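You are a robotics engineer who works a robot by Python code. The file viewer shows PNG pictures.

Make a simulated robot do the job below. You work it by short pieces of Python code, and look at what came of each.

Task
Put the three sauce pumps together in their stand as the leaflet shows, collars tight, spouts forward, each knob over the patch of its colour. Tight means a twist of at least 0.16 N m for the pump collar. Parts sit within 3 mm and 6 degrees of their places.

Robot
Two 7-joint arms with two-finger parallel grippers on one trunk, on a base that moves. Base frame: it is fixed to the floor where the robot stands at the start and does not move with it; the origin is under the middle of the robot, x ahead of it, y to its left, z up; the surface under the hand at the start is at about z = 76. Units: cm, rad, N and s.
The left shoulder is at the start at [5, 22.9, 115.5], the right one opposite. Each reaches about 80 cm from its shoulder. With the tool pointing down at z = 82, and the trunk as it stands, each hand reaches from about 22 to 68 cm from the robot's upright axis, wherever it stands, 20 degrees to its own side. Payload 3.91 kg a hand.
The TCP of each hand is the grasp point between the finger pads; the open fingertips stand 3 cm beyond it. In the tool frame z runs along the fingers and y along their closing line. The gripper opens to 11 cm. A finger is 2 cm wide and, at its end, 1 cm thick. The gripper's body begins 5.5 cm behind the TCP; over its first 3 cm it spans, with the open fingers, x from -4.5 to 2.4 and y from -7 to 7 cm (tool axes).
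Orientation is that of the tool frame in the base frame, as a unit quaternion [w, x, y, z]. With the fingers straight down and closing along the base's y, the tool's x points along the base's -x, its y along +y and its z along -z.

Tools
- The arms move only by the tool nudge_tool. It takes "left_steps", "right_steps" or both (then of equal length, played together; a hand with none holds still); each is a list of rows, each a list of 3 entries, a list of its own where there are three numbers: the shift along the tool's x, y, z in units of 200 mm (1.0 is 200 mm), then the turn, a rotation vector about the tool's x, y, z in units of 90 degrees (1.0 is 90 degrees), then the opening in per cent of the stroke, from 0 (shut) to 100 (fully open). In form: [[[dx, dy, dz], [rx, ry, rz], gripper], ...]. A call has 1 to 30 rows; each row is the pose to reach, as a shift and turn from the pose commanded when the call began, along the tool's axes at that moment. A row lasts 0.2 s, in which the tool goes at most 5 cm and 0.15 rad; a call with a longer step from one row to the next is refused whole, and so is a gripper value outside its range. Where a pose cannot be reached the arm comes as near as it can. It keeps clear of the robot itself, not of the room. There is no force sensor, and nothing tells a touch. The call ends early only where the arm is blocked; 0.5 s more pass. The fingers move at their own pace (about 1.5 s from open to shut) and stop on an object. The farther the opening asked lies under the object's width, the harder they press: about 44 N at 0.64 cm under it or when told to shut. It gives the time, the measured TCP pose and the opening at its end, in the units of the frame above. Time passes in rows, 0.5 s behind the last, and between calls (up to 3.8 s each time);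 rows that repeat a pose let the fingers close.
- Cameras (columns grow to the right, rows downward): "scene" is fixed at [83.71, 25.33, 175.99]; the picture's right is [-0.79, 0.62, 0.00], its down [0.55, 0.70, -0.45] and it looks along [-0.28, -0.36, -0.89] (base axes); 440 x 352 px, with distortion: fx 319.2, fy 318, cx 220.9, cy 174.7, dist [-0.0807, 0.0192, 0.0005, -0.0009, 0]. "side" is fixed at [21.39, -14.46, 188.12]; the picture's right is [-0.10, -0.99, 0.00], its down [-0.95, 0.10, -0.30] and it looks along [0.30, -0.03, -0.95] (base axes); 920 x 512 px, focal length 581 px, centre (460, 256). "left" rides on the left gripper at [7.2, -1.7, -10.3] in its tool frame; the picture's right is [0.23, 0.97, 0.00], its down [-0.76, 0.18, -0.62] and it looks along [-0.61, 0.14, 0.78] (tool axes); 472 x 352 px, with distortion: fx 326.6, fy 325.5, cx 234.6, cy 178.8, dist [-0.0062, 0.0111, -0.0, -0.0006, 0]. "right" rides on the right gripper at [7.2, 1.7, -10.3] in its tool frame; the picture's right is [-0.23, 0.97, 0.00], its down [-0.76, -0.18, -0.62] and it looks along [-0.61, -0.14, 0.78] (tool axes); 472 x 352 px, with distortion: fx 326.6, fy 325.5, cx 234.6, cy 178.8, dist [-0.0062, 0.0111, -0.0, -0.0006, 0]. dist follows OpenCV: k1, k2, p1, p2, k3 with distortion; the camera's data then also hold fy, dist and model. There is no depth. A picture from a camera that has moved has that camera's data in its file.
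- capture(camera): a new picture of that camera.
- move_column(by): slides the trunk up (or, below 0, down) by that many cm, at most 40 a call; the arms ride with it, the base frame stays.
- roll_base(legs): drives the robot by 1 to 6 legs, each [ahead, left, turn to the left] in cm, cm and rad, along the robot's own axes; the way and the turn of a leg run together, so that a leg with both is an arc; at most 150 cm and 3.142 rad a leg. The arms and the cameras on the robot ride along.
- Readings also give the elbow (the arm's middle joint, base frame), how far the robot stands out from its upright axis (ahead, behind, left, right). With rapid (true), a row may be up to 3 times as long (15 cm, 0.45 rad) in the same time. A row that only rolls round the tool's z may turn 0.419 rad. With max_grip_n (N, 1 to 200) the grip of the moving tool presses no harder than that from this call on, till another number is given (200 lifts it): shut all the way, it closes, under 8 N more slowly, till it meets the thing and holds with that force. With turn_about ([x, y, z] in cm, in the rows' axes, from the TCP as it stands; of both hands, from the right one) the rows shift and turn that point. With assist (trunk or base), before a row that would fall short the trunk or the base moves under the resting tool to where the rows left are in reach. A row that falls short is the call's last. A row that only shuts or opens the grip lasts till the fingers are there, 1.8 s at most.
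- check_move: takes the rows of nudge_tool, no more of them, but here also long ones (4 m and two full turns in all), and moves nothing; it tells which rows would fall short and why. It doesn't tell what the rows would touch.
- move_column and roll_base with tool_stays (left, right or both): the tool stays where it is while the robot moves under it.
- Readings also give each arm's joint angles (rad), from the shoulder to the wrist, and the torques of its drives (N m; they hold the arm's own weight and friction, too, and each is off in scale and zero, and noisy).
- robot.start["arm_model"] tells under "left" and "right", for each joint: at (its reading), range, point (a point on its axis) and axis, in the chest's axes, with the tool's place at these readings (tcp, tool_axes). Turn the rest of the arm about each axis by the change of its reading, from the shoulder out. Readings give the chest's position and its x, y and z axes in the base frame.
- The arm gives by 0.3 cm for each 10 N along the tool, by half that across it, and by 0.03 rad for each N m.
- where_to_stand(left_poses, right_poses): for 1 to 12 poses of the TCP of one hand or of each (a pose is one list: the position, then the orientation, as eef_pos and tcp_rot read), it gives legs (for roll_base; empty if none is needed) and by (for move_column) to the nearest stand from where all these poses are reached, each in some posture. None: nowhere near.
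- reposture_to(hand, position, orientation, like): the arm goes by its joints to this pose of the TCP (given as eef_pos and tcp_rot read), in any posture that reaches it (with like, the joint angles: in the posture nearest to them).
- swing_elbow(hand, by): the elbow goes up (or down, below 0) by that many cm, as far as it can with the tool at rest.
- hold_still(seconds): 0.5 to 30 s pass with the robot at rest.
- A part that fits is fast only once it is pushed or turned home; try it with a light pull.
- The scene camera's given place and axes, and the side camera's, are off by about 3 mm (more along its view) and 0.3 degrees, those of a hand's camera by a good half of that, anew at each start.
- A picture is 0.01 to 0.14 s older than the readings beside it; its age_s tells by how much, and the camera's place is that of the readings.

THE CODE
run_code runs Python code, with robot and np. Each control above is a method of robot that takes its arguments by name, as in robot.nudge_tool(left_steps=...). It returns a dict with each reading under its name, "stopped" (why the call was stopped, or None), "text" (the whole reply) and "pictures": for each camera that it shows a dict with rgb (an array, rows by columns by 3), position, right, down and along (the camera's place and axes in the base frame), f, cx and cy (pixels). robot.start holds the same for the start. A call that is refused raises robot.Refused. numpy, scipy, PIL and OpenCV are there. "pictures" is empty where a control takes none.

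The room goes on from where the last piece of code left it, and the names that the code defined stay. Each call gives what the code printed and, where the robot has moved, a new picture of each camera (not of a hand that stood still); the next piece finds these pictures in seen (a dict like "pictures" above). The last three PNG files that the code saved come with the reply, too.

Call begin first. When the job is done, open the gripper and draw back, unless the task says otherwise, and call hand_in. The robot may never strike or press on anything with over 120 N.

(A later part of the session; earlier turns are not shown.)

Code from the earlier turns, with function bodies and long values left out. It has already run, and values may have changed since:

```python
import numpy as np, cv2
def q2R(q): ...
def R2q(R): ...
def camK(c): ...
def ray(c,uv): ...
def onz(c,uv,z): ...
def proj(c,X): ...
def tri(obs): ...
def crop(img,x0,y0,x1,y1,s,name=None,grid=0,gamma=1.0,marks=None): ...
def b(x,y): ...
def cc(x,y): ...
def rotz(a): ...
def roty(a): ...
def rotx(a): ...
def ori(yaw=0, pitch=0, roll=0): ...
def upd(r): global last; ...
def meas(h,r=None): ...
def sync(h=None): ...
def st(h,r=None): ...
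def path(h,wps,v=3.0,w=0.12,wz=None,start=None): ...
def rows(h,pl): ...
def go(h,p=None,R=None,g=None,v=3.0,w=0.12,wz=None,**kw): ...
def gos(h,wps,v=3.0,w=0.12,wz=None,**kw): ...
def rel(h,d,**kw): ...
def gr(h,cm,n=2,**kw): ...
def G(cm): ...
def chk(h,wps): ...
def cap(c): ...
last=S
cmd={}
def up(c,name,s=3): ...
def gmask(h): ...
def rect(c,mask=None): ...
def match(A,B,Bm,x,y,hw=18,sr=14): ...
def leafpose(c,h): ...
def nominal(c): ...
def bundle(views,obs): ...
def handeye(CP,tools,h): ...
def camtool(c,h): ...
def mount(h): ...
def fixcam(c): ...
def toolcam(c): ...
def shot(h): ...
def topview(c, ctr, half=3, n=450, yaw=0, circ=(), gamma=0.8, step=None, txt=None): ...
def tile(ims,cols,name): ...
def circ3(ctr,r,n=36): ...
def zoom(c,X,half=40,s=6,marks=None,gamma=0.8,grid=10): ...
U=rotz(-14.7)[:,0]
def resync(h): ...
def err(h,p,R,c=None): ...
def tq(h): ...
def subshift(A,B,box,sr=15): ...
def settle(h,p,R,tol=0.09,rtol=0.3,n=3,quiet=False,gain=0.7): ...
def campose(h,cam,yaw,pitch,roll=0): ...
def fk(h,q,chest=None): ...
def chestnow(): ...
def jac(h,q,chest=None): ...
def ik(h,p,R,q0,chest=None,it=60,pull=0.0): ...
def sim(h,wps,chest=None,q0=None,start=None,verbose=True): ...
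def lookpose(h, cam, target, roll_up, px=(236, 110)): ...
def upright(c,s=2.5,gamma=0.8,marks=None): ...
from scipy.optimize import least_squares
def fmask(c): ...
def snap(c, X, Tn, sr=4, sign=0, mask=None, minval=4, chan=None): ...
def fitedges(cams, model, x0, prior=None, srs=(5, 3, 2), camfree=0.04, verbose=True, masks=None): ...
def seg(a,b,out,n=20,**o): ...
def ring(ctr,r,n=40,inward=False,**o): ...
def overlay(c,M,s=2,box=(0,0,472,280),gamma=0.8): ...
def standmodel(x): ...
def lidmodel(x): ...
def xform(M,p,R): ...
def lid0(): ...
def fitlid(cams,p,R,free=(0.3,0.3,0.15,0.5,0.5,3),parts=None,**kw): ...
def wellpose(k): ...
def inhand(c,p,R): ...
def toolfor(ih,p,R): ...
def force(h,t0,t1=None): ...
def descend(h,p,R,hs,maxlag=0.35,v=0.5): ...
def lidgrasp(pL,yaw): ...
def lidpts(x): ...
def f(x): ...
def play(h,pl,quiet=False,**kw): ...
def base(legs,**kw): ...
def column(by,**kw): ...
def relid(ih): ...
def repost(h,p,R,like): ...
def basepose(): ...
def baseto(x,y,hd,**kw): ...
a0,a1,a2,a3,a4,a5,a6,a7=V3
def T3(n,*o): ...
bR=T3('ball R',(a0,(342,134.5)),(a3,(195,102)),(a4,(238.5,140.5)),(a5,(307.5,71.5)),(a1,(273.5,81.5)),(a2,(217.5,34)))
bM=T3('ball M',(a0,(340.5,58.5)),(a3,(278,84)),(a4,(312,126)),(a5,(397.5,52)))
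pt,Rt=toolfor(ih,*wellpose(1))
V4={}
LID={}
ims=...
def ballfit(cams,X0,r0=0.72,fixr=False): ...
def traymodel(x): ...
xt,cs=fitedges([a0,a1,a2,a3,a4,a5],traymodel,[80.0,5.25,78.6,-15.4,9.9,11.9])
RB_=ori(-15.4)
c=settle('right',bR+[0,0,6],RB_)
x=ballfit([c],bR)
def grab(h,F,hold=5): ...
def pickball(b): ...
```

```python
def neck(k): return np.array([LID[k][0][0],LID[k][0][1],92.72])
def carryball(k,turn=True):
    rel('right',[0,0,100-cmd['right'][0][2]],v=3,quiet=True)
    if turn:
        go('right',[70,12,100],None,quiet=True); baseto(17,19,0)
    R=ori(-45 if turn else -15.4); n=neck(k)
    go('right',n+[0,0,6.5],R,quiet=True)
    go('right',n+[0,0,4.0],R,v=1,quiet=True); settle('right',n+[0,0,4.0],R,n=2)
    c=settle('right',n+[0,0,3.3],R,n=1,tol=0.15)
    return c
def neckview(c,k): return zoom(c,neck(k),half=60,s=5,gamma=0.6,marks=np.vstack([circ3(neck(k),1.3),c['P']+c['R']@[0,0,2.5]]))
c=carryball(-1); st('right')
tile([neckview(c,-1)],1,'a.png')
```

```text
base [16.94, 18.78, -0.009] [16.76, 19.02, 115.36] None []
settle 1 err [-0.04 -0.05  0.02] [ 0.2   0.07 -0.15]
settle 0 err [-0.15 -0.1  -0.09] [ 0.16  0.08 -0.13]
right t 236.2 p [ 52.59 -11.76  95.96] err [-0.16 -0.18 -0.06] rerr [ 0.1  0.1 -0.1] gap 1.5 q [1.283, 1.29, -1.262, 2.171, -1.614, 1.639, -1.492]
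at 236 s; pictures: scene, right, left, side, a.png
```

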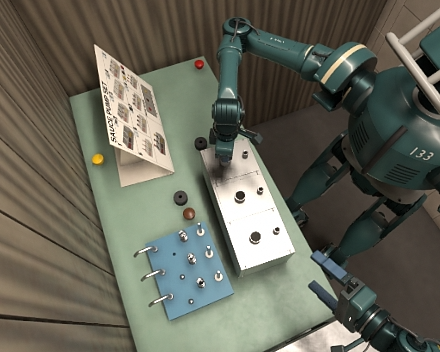

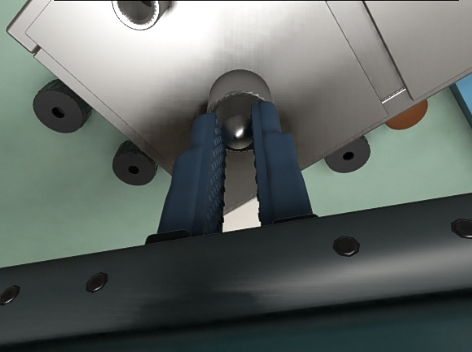

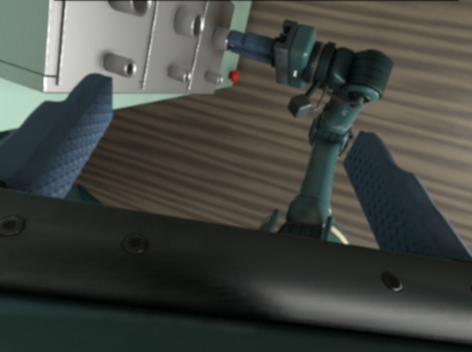

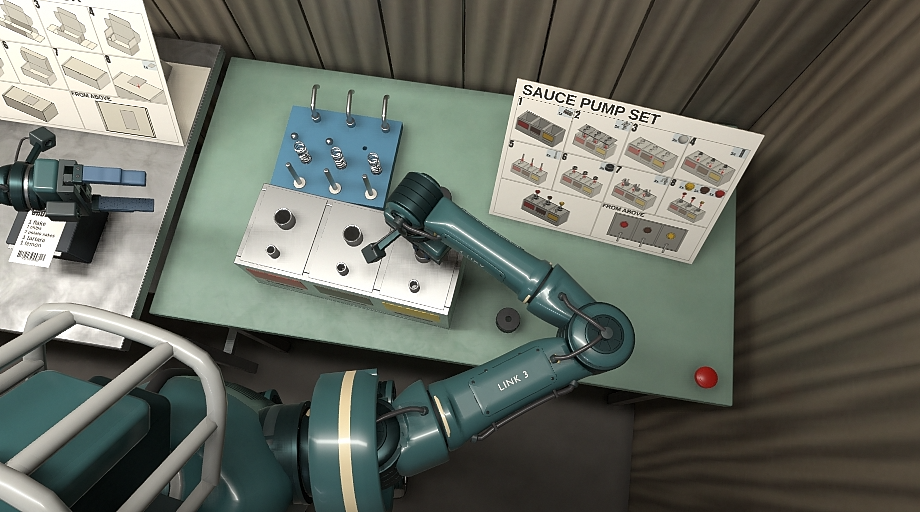

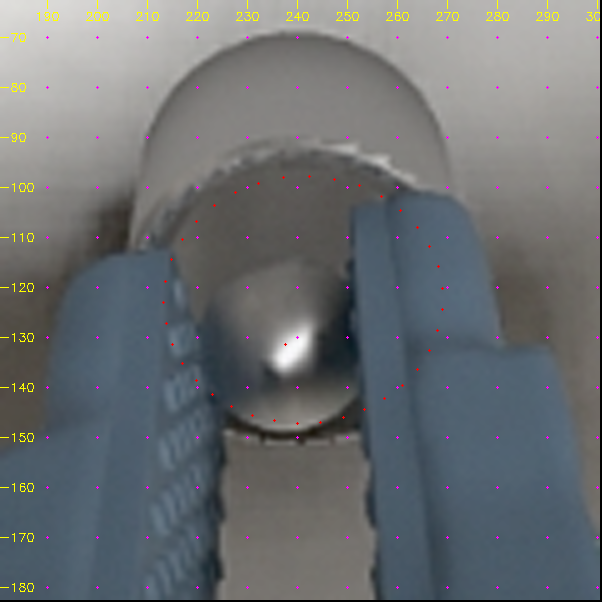

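```python
gr('right',2.4,n=4); c1=shot('right')
rel('right',[0,0,5],v=2,quiet=True)
def borepose(k,hgt=17.5,yaw=-110):
    n=neck(k); f=rotz(yaw)[:,0]
    return lookpose('right',n+[0,0,hgt],n,-f,px=(236,50))
p,R=borepose(-1); print(p,R[:,2])
go('right',p,R,g=G(6)); c2=shot('right')
tile([neckview(c1,-1),zoom(c2,neck(-1),half=45,s=7,gamma=0.5)],2,'a.png')
```

```text
right t 237.4 p [ 52.59 -11.76  95.96] err [-0.16 -0.18 -0.06] rerr [ 0.1  0.1 -0.1] gap 2.36 q [1.283, 1.29, -1.262, 2.171, -1.614, 1.639, -1.492] 
[ 50.521 -15.082  98.162] [ 0.16   0.248 -0.956]
right t 240.9 p [ 50.49 -15.24  98.16] err [-0.03 -0.16 -0.  ] rerr [-0.2 -0.   0.2] gap 5.96 q [1.211, 1.641, -1.189, 2.234, -1.417, 1.302, -0.637]
at 241 s; pictures: scene, right, side, a.png
```

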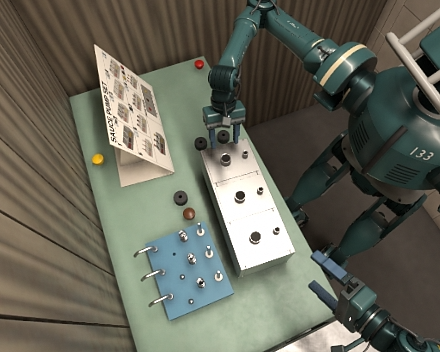

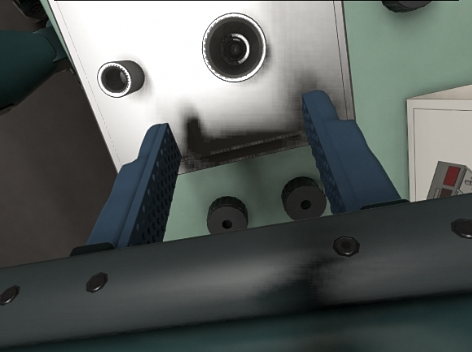

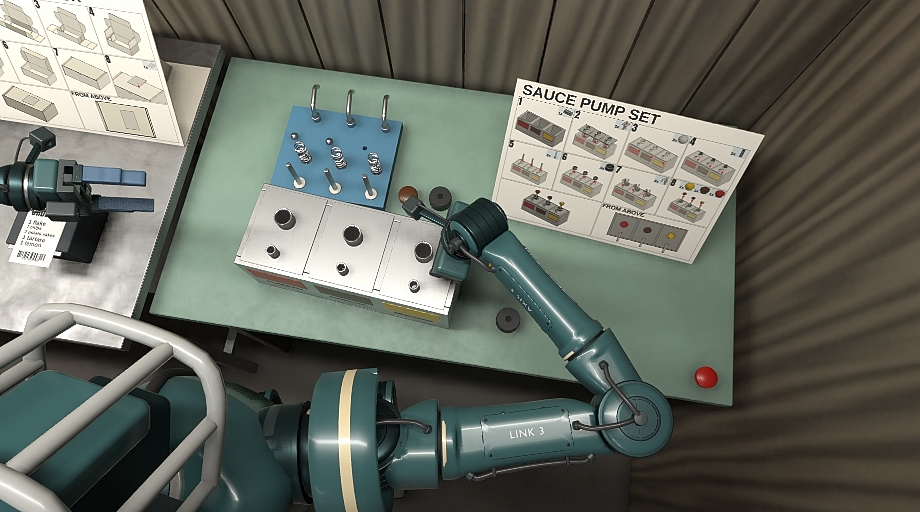

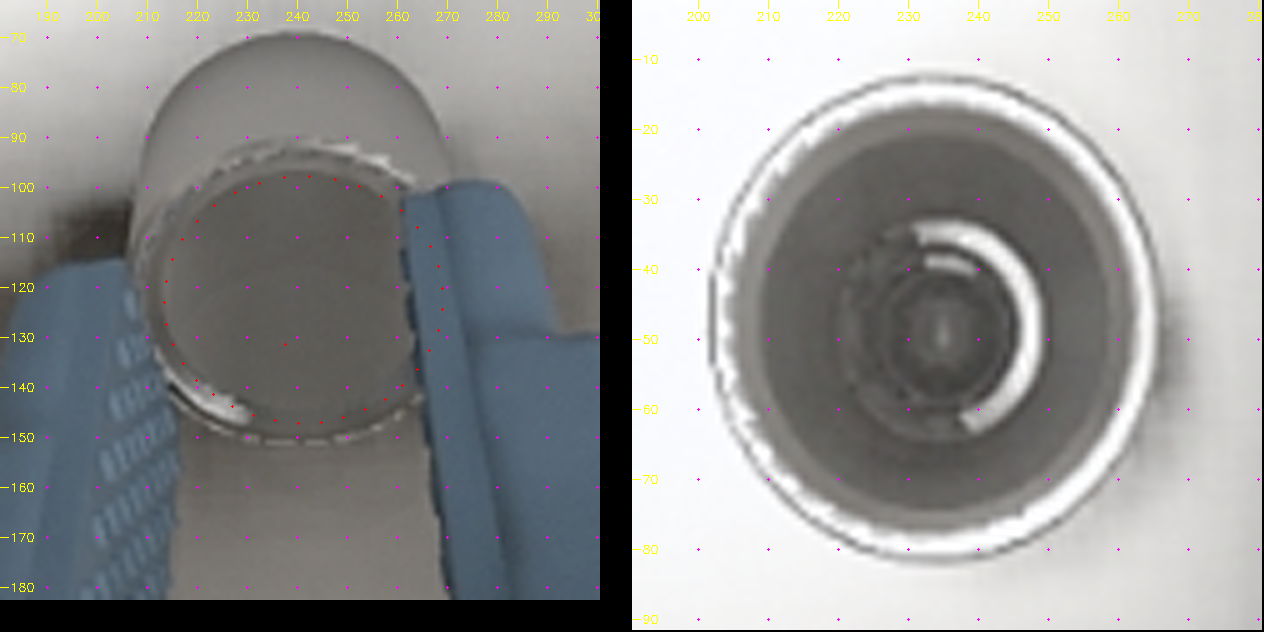

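```python
go('right',neck(-1)+[2,0,8],ori(-90),v=1.5,w=0.07)
p,R=borepose(0)
go('right',p,R); c3=shot('right')
tile([zoom(c2,neck(-1),half=40,s=7,gamma=0.5),zoom(c3,neck(0),half=40,s=7,gamma=0.5)],2,'b.png')
def toball(b):
    go('right',b+[0,0,16],RB_,g=G(3.2),v=3,quiet=True)
    go('right',b+[0,0,7],RB_,v=2,quiet=True)
    c=settle('right',b+[0,0,6],RB_,n=2)
    x=ballfit([c],b,0.8,fixr=True); print('ball',x); return x[:3]
go('right',[60,-6,102],ori(-45))
baseto(17,19,25)
b=toball(np.array([83.05,6.49,79.2]))
if np.linalg.norm(b-[83.05,6.49,79.2])<0.4: tile(pickball(b),3,'a.png')
```

```text
right t 242.9 p [ 54.71 -11.78 100.75] err [-0.04 -0.2   0.03] rerr [-0.2 -0.2 -0. ] gap 5.96 q [1.435, 1.227, -1.25, 2.086, -1.518, 1.763, -0.723] 
right t 244.4 p [54.84 -2.95 98.11] err [ 0.07  0.02 -0.05] rerr [-0.1  0.2 -0.2] gap 5.96 q [1.311, 1.185, -1.225, 2.232, -1.593, 1.415, -0.187] 
right t 246.8 p [ 59.98  -6.06 101.87] err [-0.02 -0.06 -0.13] rerr [-0.1 -0.1  0.1] gap 5.96 q [1.504, 0.96, -1.293, 1.897, -1.539, 1.794, -1.428] 
base [16.58, 18.88, 0.431] [16.72, 19.03, 114.95] None []
settle 2 err [ 0.01 -0.    0.  ] [-0.13 -0.56  0.03]
ball [82.992  6.486 79.2    0.855]
settle 2 err [ 0.07 -0.17  0.01] [-0.05  0.23  0.08]
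[-0.     0.131  0.016]
gap 1.48
right t 260.4 p [83.14  6.41 83.31] err [ 0.15 -0.08  0.09] rerr [ 0.2 -0.  -0. ] gap 1.48 q [1.218, 0.846, -1.381, 1.115, -1.744, 1.396, -2.183]
at 260 s; pictures: scene, right, left, side, b.png, a.png
```

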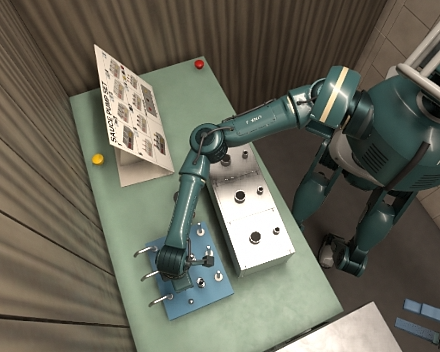

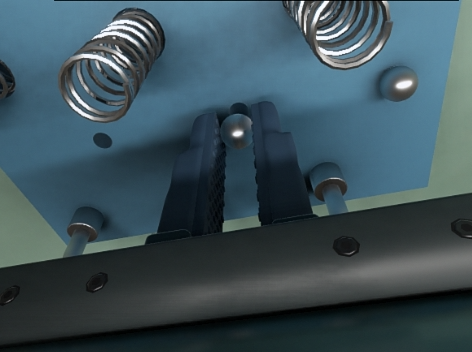

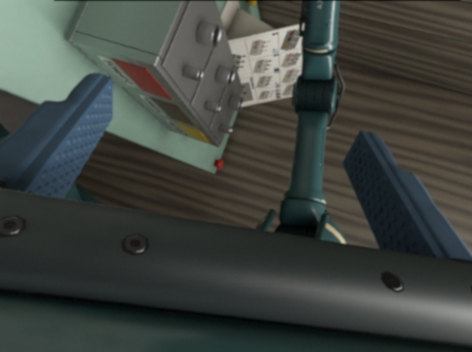

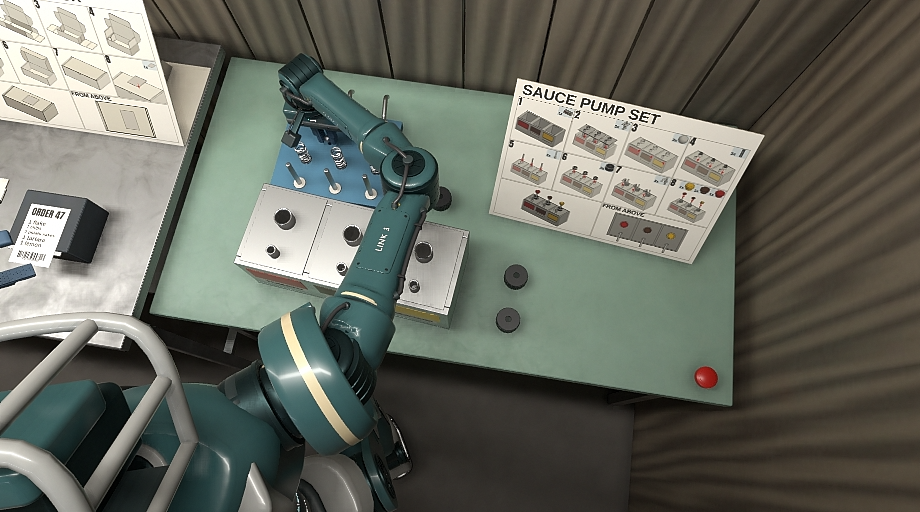

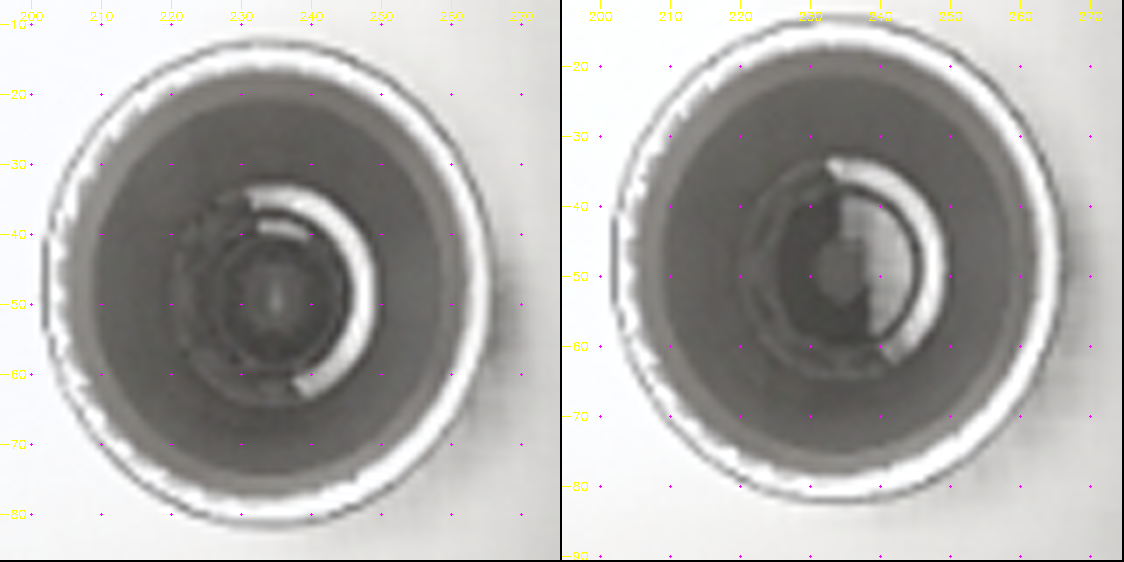

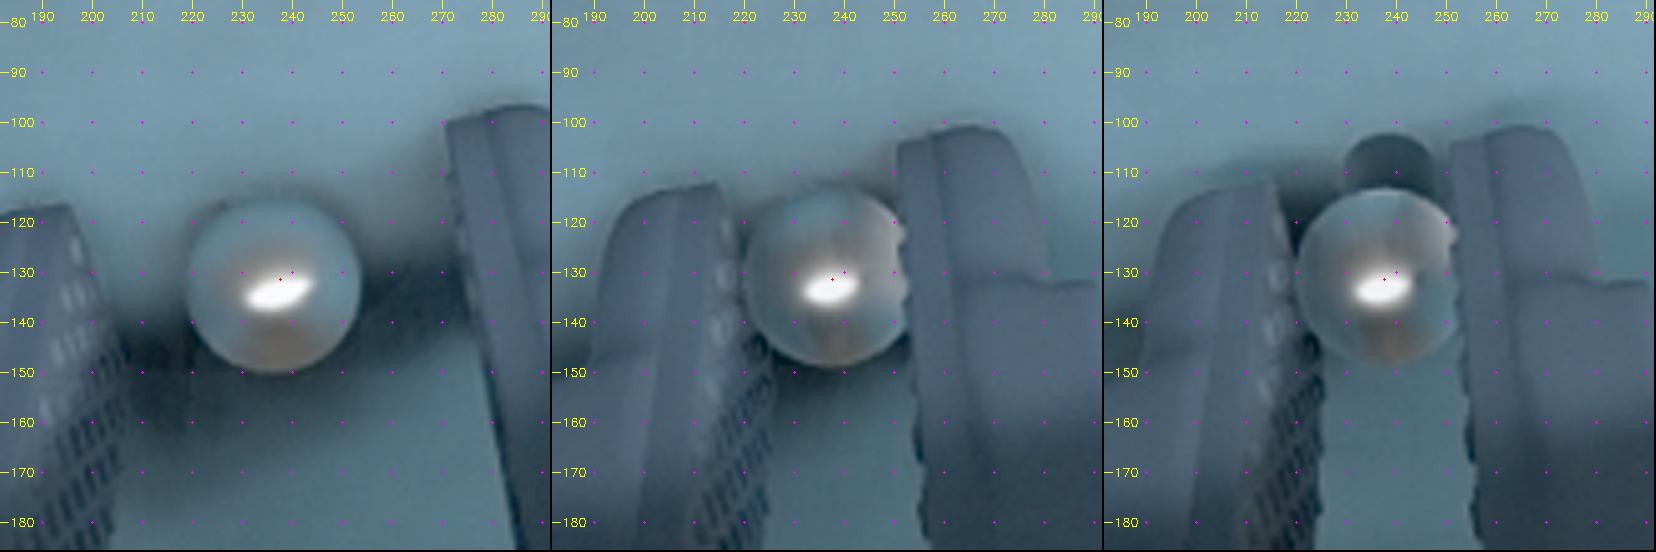

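```python
c=carryball(0); st('right')
tile([neckview(c,0)],1,'a.png')
```

```text
base [16.49, 18.93, -0.001] [16.91, 19.02, 115.51] None []
settle 2 err [0.03 0.04 0.03] [ 0.13 -0.1   0.02]
settle 1 err [-0.   -0.08  0.06] [-0.28  0.14  0.03]
right t 270.3 p [57.09  0.35 96.13] err [ 0.09 -0.18  0.11] rerr [-0.3  0.1 -0. ] gap 1.48 q [1.347, 0.85, -1.323, 2.032, -1.669, 1.712, -1.203]
at 270 s; pictures: scene, right, left, side, a.png
```

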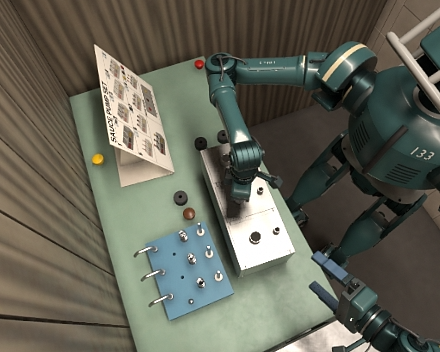

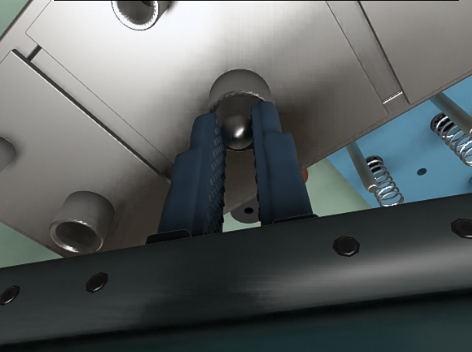

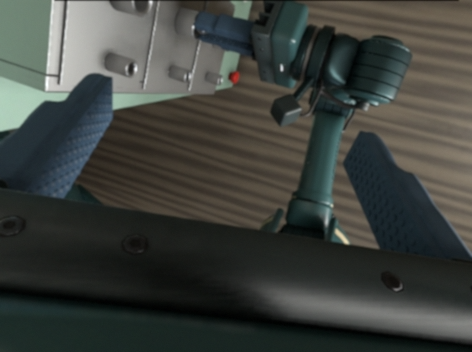

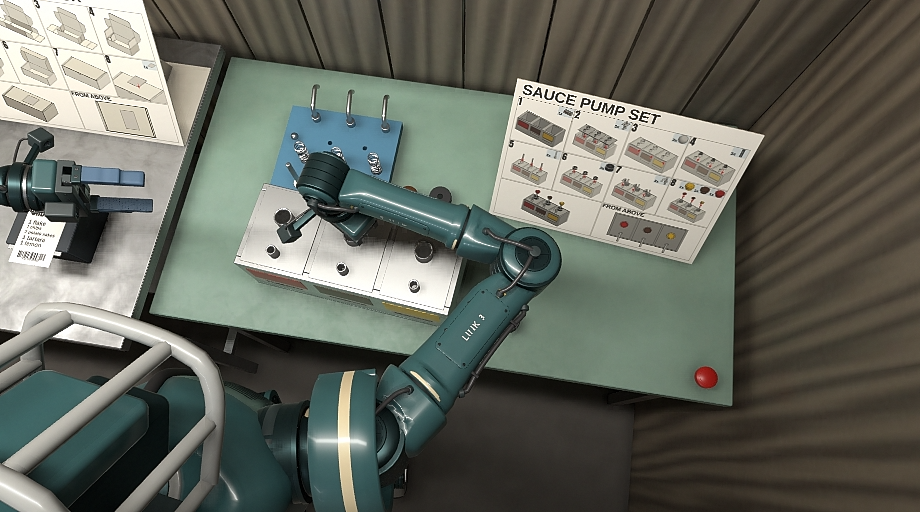

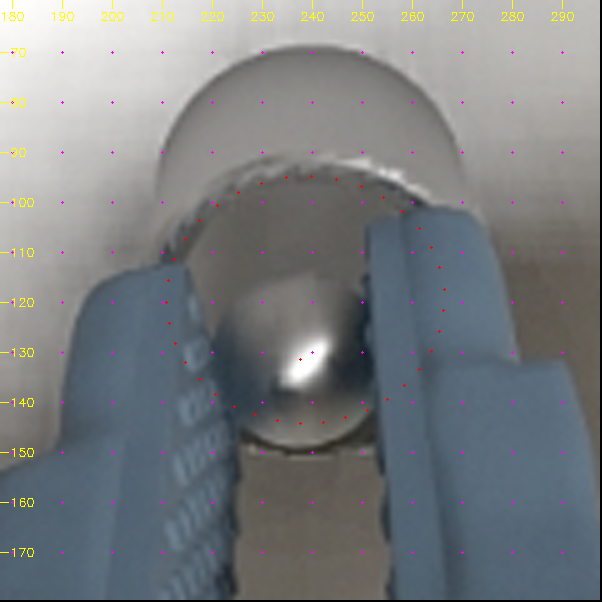

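```python
gr('right',2.4,n=4); rel('right',[0,0,5],v=2,quiet=True)
p,R=borepose(0); go('right',p,R,g=G(6)); c4=shot('right')
tile([zoom(c4,neck(0),half=40,s=7,gamma=0.5)],1,'b.png')
go('right',[60,-4,102],ori(-45))
baseto(17,19,25)
b0=np.array([85.02,13.7,79.2]); b=toball(b0)
if np.linalg.norm(b-b0)<0.4: tile(pickball(b),3,'a.png')
```

```text
right t 271.5 p [57.09  0.35 96.13] err [ 0.09 -0.18  0.11] rerr [-0.3  0.1 -0. ] gap 2.39 q [1.347, 0.85, -1.323, 2.03, -1.669, 1.712, -1.203] 
right t 275.0 p [54.77 -2.95 98.12] err [-0.    0.02 -0.04] rerr [0.1 0.2 0.2] gap 5.98 q [1.236, 1.194, -1.173, 2.241, -1.618, 1.412, -0.194] 
right t 277.4 p [ 60.1   -4.03 101.83] err [ 0.1  -0.03 -0.17] rerr [0.1 0.2 0.1] gap 5.98 q [1.426, 0.906, -1.227, 1.908, -1.578, 1.817, -1.374] 
base [16.69, 18.93, 0.442] [16.93, 18.98, 115.99] None []
settle 2 err [ 0.08 -0.15  0.04] [0.26 0.13 0.03]
ball [85.03  13.688 79.2    0.82 ]
settle 1 err [ 0.09  0.01 -0.01] [-0.11 -0.14  0.27]
[0.044 0.092 0.122]
gap 1.45
right t 290.1 p [85.12 13.65 83.24] err [ 0.09 -0.04  0.02] rerr [-0.  -0.2  0.2] gap 1.45 q [1.229, 0.602, -1.344, 0.848, -1.803, 1.407, -2.204]
at 290 s; pictures: scene, right, left, side, b.png, a.png
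```

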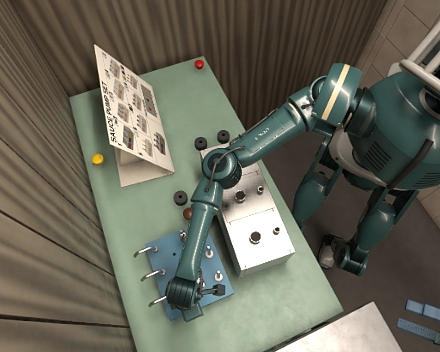

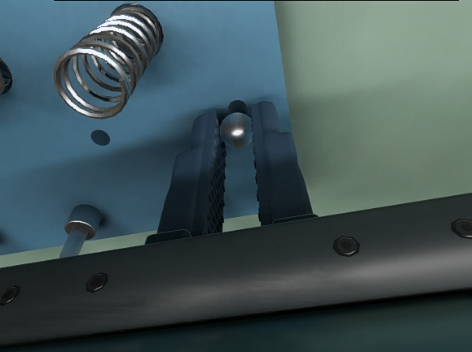

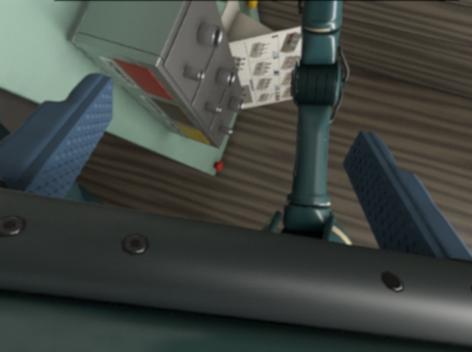

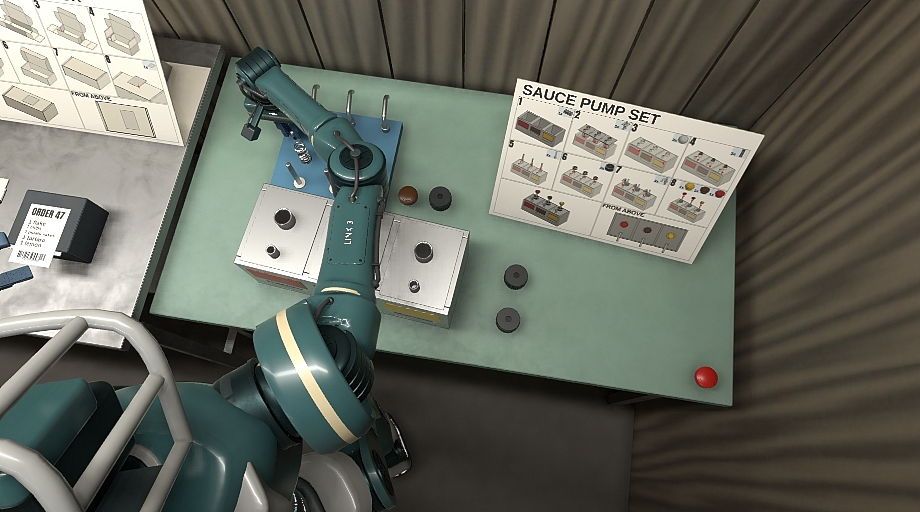

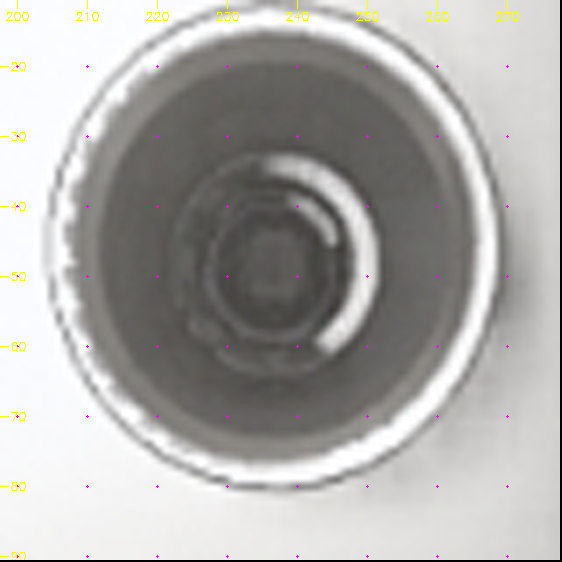

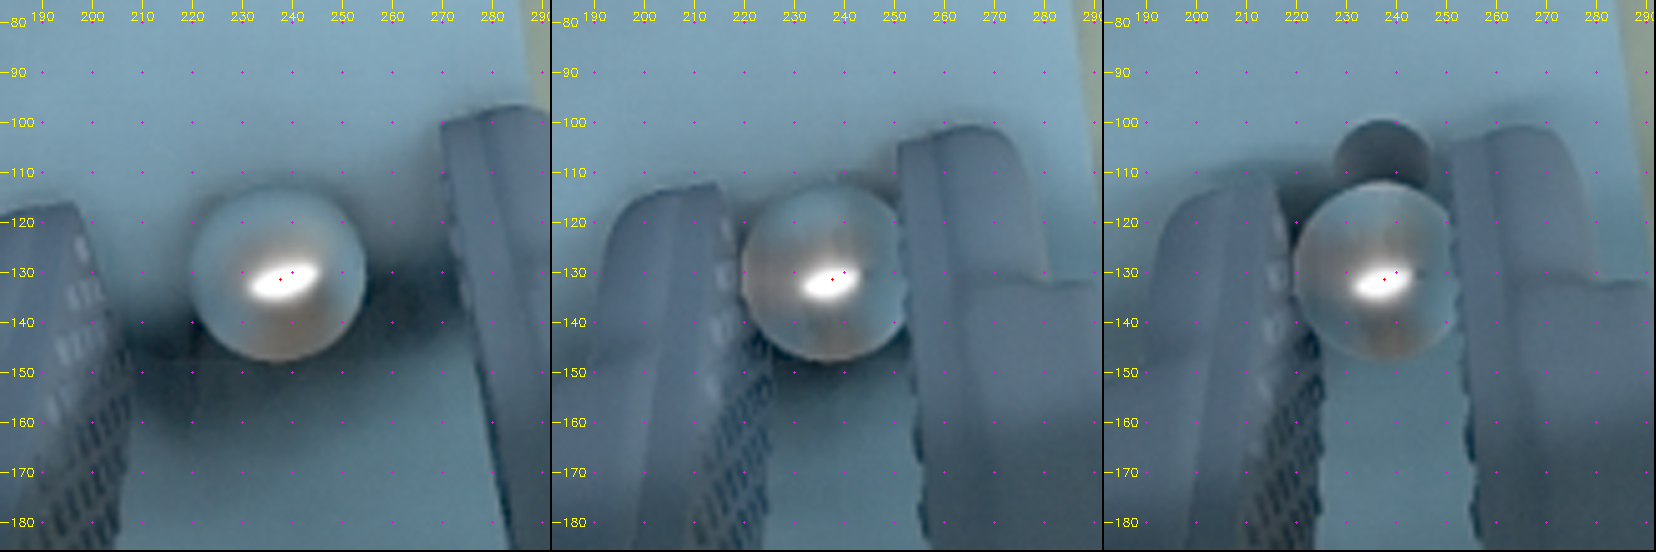

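```python
c=carryball(1,turn=False); st('right')
tile([neckview(c,1)],1,'a.png')
```

```text
settle 1 err [-0.   -0.04  0.01] [-0.05 -0.16  0.2 ]
settle 0 err [-0.08 -0.13  0.11] [-0.14 -0.15  0.21]
right t 295.8 p [61.37 12.4  96.12] err [-0.06 -0.09  0.1 ] rerr [-0.1 -0.2  0.2] gap 1.45 q [1.271, 1.094, -1.255, 2.15, -1.662, 1.684, -1.407]
at 296 s; pictures: scene, right, side, a.png
```

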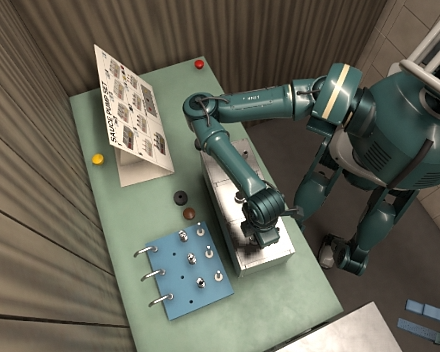

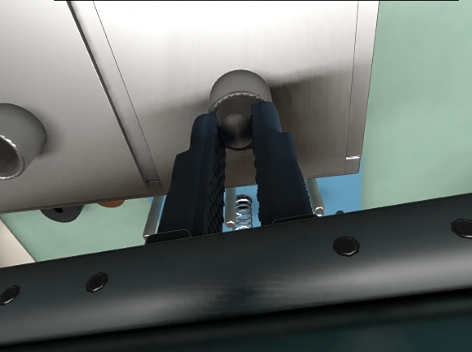

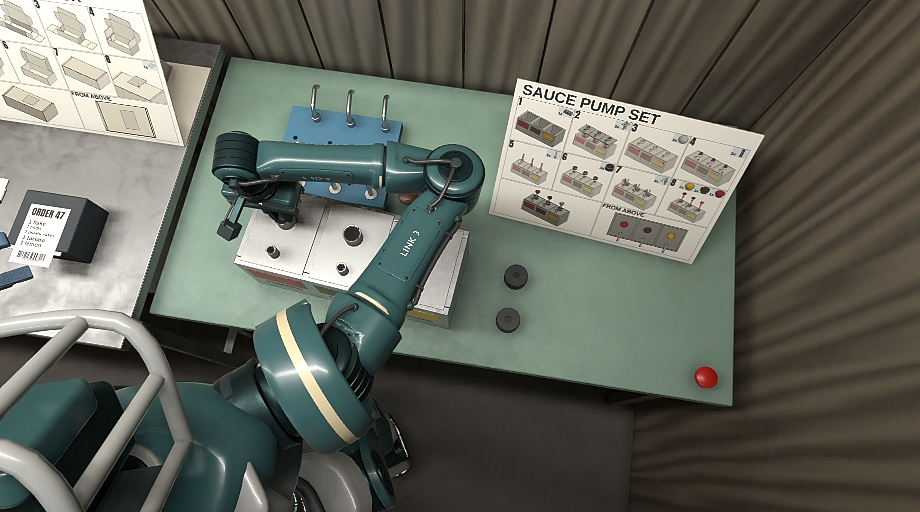

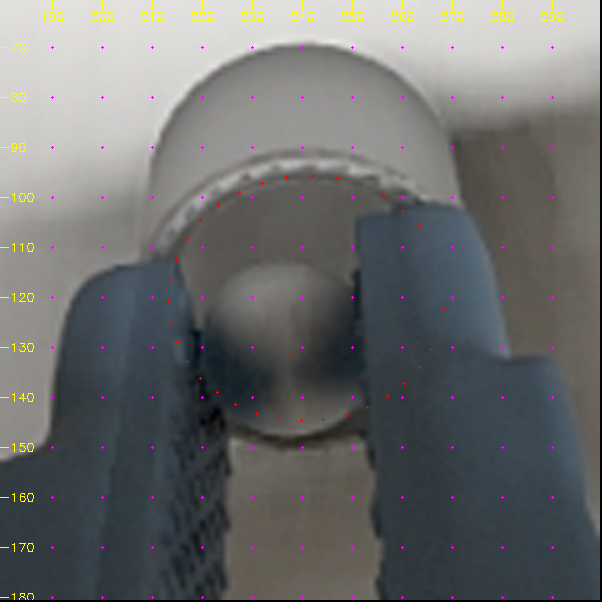

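```python
gr('right',2.4,n=4); rel('right',[0,0,5],v=2,quiet=True)
p,R=borepose(1,yaw=-40); go('right',p,R,g=G(6)); c5=shot('right')
sL=np.array([79.75,11.58,83.95])
go('right',sL+[0,0,16],RB_,g=G(3.8),v=3,quiet=True)
go('right',sL+[0,0,5],RB_,v=2,quiet=True)
c=settle('right',sL+[0,0,4.5],RB_,n=2)
tile([zoom(c5,neck(1),half=40,s=6,gamma=0.5),topview(c,sL,half=2.5,n=480,yaw=-15.4,circ=(0.95,1.15)),topview(c,[sL[0],sL[1],78.55],half=2.5,n=480,yaw=-15.4,circ=(1.2,)),topview(a0,sL,half=2.5,n=480,yaw=-15.4,circ=(0.95,1.15))],4,'a.png')
```

```text
right t 296.9 p [61.37 12.4  96.12] err [-0.06 -0.09  0.1 ] rerr [-0.1 -0.2  0.2] gap 2.37 q [1.271, 1.094, -1.255, 2.15, -1.662, 1.684, -1.407] 
right t 299.3 p [64.16  9.12 98.12] err [ 0.2  -0.08 -0.04] rerr [ 0.2 -0.  -0.2] gap 5.98 q [1.206, 1.276, -1.141, 1.99, -1.368, 1.541, -1.292] 
settle 2 err [ 0.05 -0.02 -0.12] [-0.13  0.2   0.11]
at 304 s; pictures: scene, right, side, a.png
```

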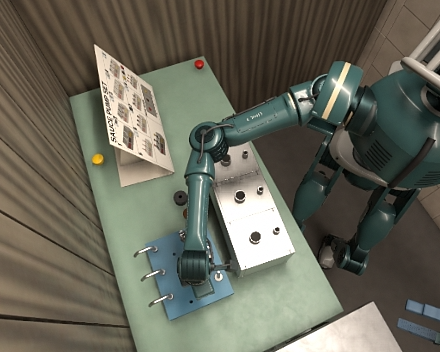

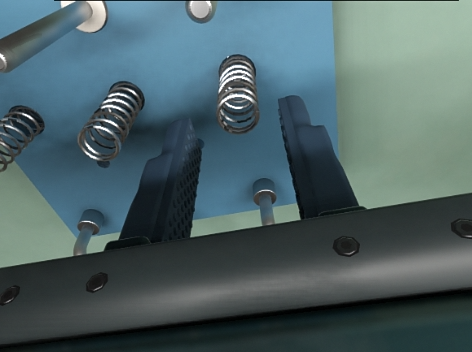

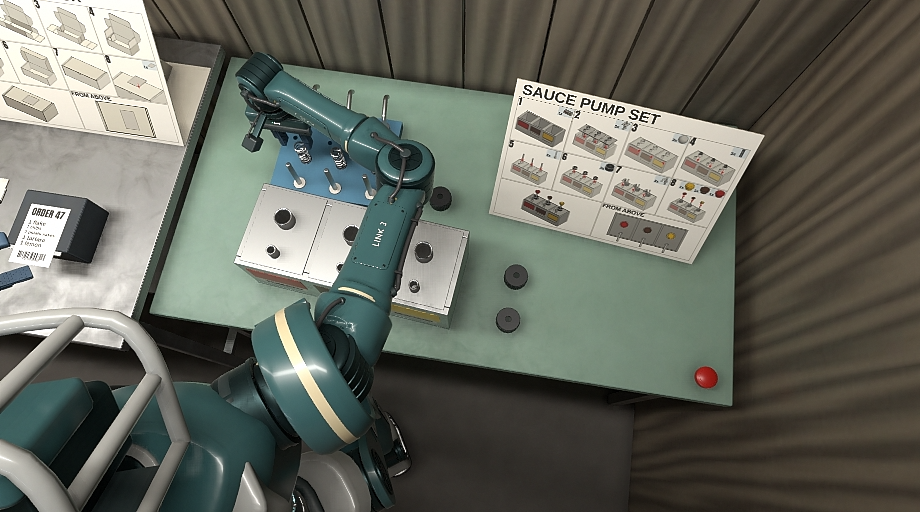

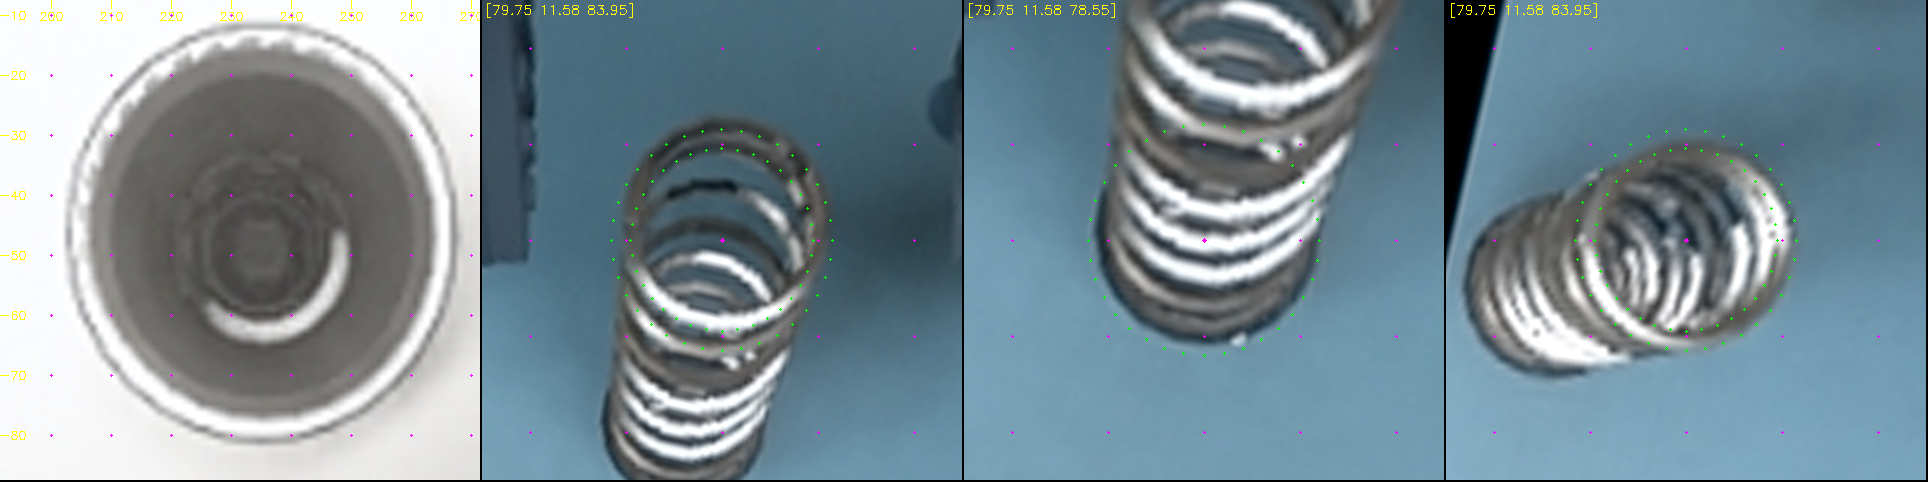

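```python
def pickspring(s):
    p=np.array([s[0],s[1],85.0])
    go('right',p,RB_,v=1.2,quiet=True); c0=settle('right',p,RB_,n=2)
    g=grab('right',10); c1=shot('right')
    rel('right',[0,0,1.0],v=0.4,quiet=True); c2=shot('right')
    rel('right',[0,0,3.0],v=0.8); c3=shot('right')
    return [zoom(c,c['P']+c['R']@[0,0,3],half=70,s=3.3,gamma=0.6) for c in (c0,c1,c2,c3)]
tile(pickspring(sL+0.08*U),4,'a.png')
```

```text
settle 2 err [-0.1   0.14  0.04] [-0.47 -0.13 -0.  ]
gap 2.13
right t 311.0 p [79.84 11.5  88.97] err [ 0.01 -0.06 -0.03] rerr [-0.4 -0.1 -0. ] gap 2.13 q [1.218, 0.838, -1.278, 1.316, -1.808, 1.541, -1.984]
at 311 s; pictures: scene, right, side, a.png
```

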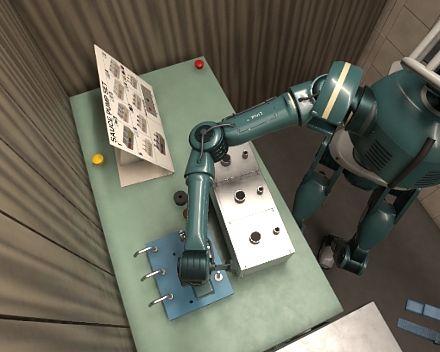

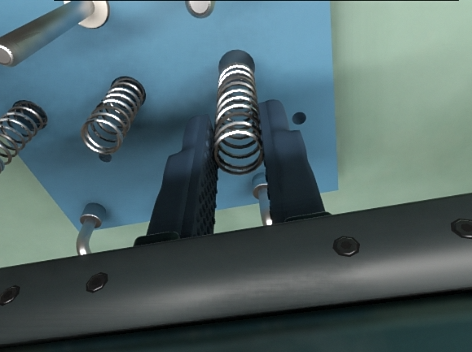

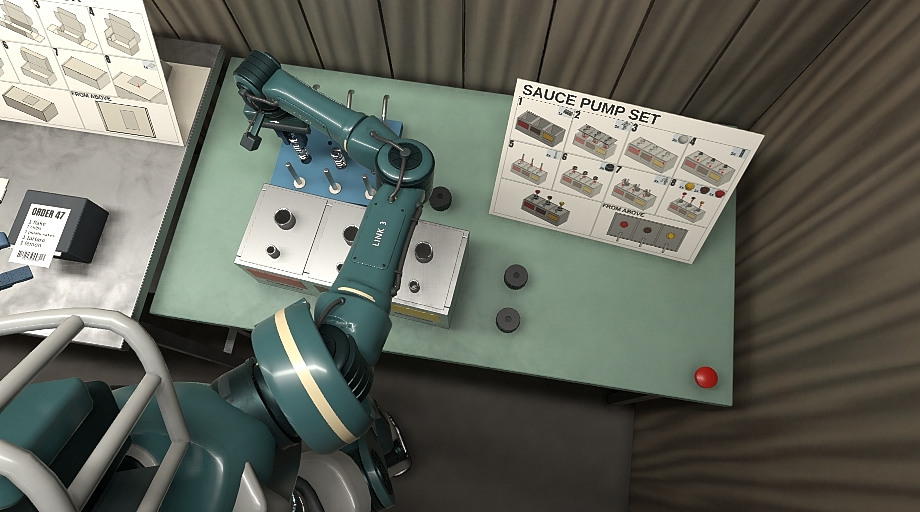

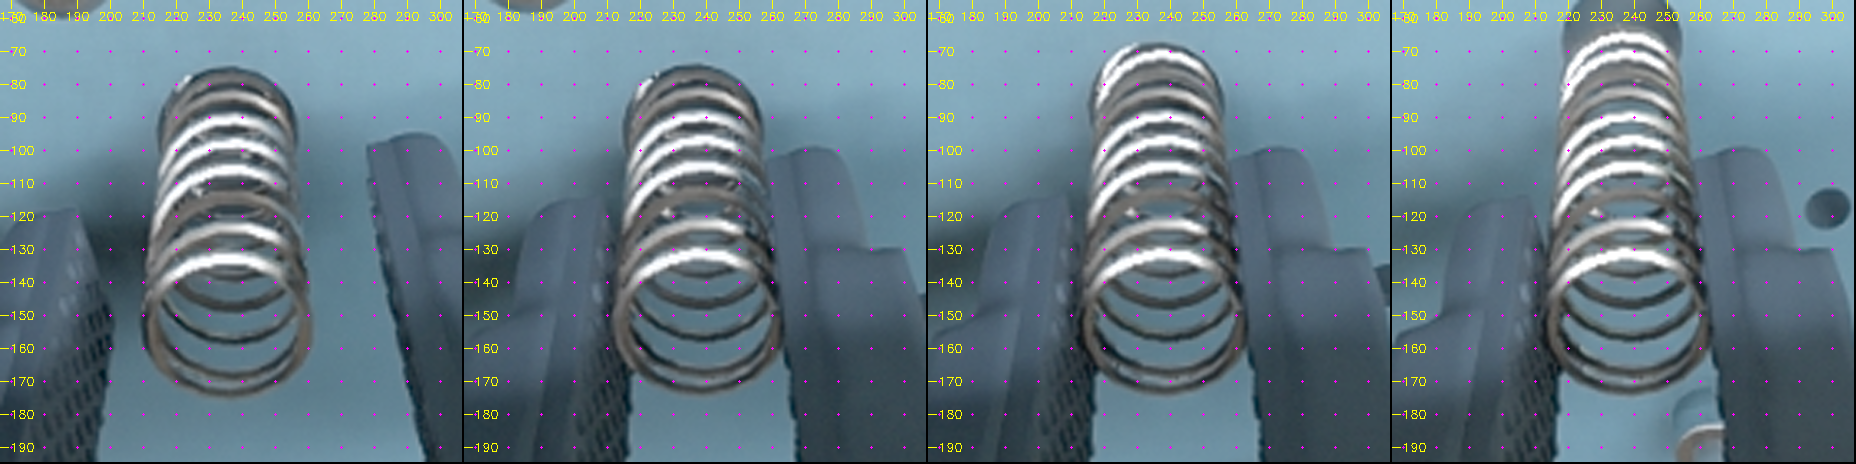

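```python
tc=toolcam(shot('right'))
for z in (7,7.5,8): print(z,proj(tc,[1.07,0,z]))
def carry(k,L,turn,yaw=None,zc=None):
    zc=zc or 92.72+L+3
    rel('right',[0,0,zc-cmd['right'][0][2]],v=3,quiet=True)
    if turn:
        go('right',[70,12,zc],None,quiet=True); baseto(17,19,0)
    R=ori(yaw if yaw is not None else (-45 if turn else -15.4)); n=neck(k)
    go('right',[n[0],n[1],zc],R,quiet=True)
    go('right',n+[0,0,L+0.7],R,v=1,quiet=True); c=settle('right',n+[0,0,L+0.6],R,n=3)
    return c,R
c,R=carry(1,7.7,False); cl=shot('left')
tile([zoom(c,neck(1),half=60,s=6,gamma=0.6,marks=circ3(neck(1),1.6)),zoom(cl,neck(1)+[0,0,2],half=40,s=9)],2,'a.png')
```

```text
7 [232.458  71.985]
7.5 [232.497  68.643]
8 [232.534  65.443]
settle 1 err [ 0.05  0.01 -0.02] [-0.2  0.2  0. ]
at 316 s; pictures: scene, right, side, a.png
```

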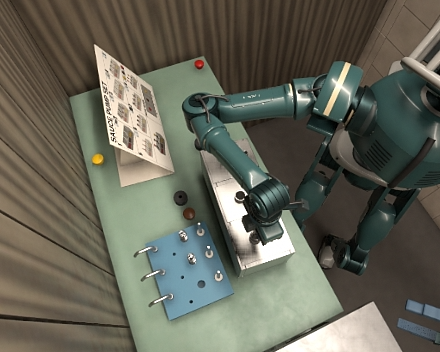

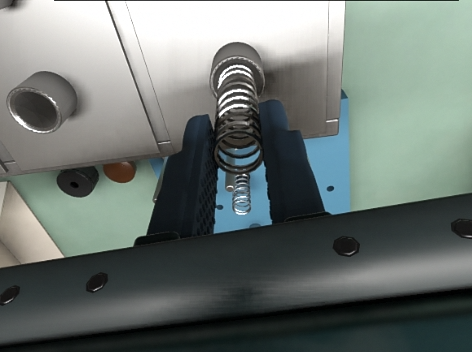

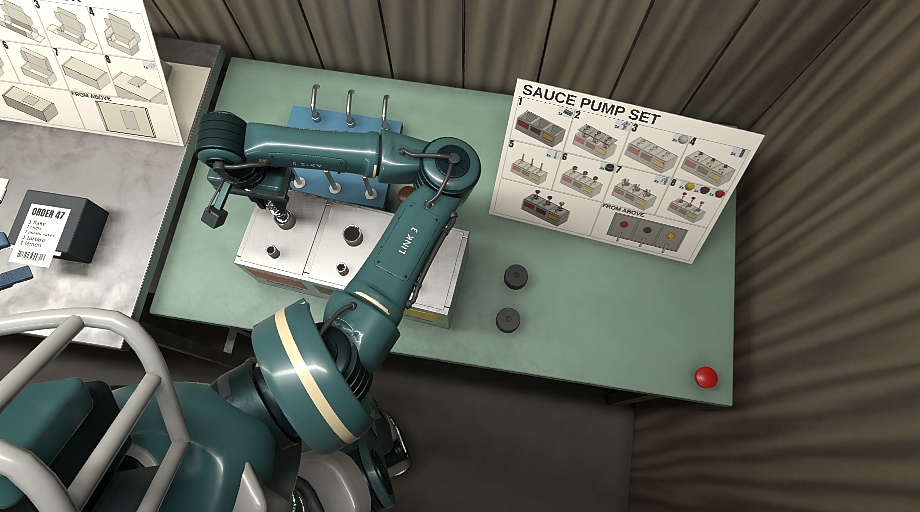

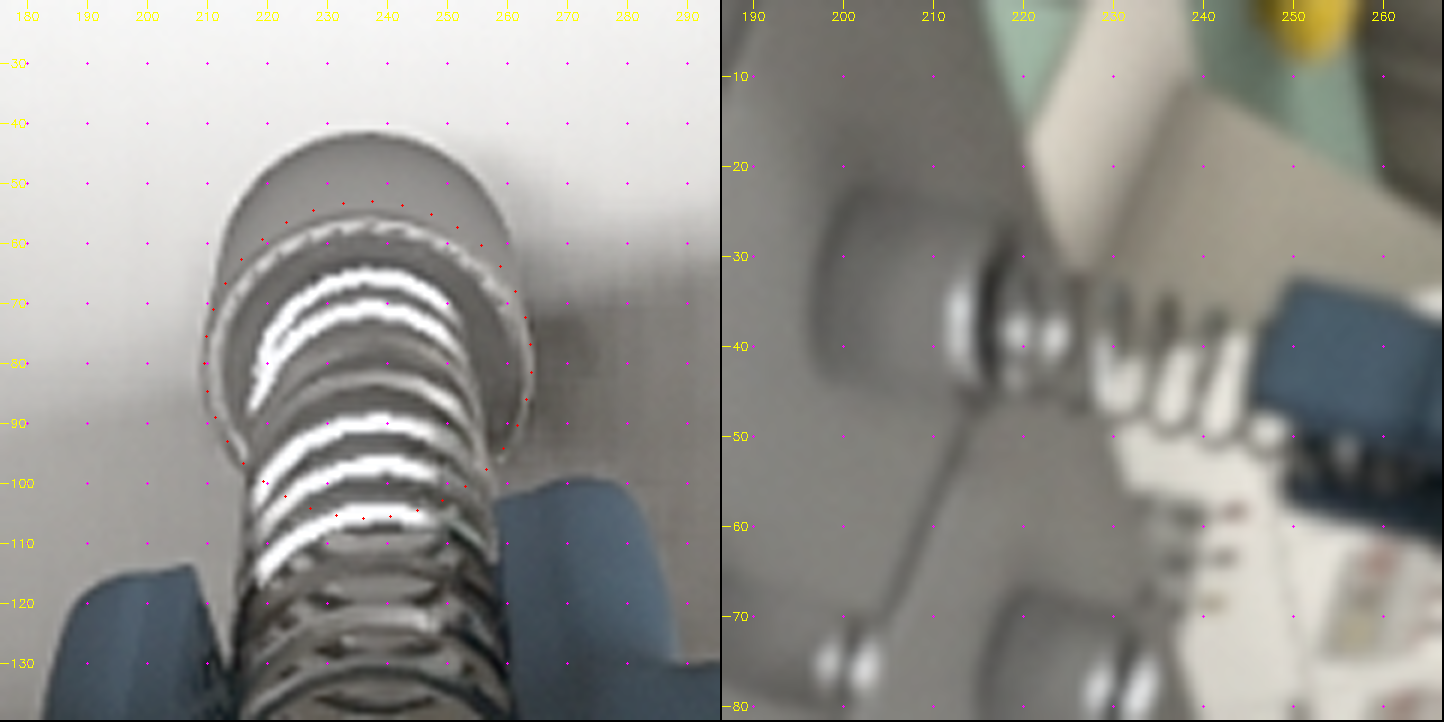

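```python
c0=c
c=descend('right',neck(1),R,[7.7,7.0,6.0,4.8,3.4],v=0.4)
print('top shift',subshift(c0,c,(212,125,265,178)))
tile([zoom(c,neck(1),half=70,s=5,gamma=0.6,marks=circ3(neck(1),1.6))],1,'a.png')
```

```text
+7.70 z 100.33 err [-0.09  0.02 -0.09] rot [-0.1  0.2 -0. ] F [ 0.  -0.5  2.5] gap 2.13
+7.00 z 99.61 err [-0.02 -0.01 -0.11] rot [-0.2  0.2 -0. ] F [ 0.  -0.6  2.5] gap 2.13
+6.00 z 98.60 err [ 0.09  0.15 -0.12] rot [-0.   0.2 -0. ] F [ 0.1 -0.1  2.8] gap 2.13
+4.80 z 97.42 err [ 0.06  0.   -0.1 ] rot [-0.2  0.2 -0. ] F [-0.2 -0.1  2.6] gap 2.13
+3.40 z 95.98 err [ 0.11  0.11 -0.14] rot [-0.1  0.2 -0. ] F [ 0.2 -0.   3.1] gap 2.13
top shift [-0.037  0.155]
at 321 s; pictures: scene, right, side, a.png
```

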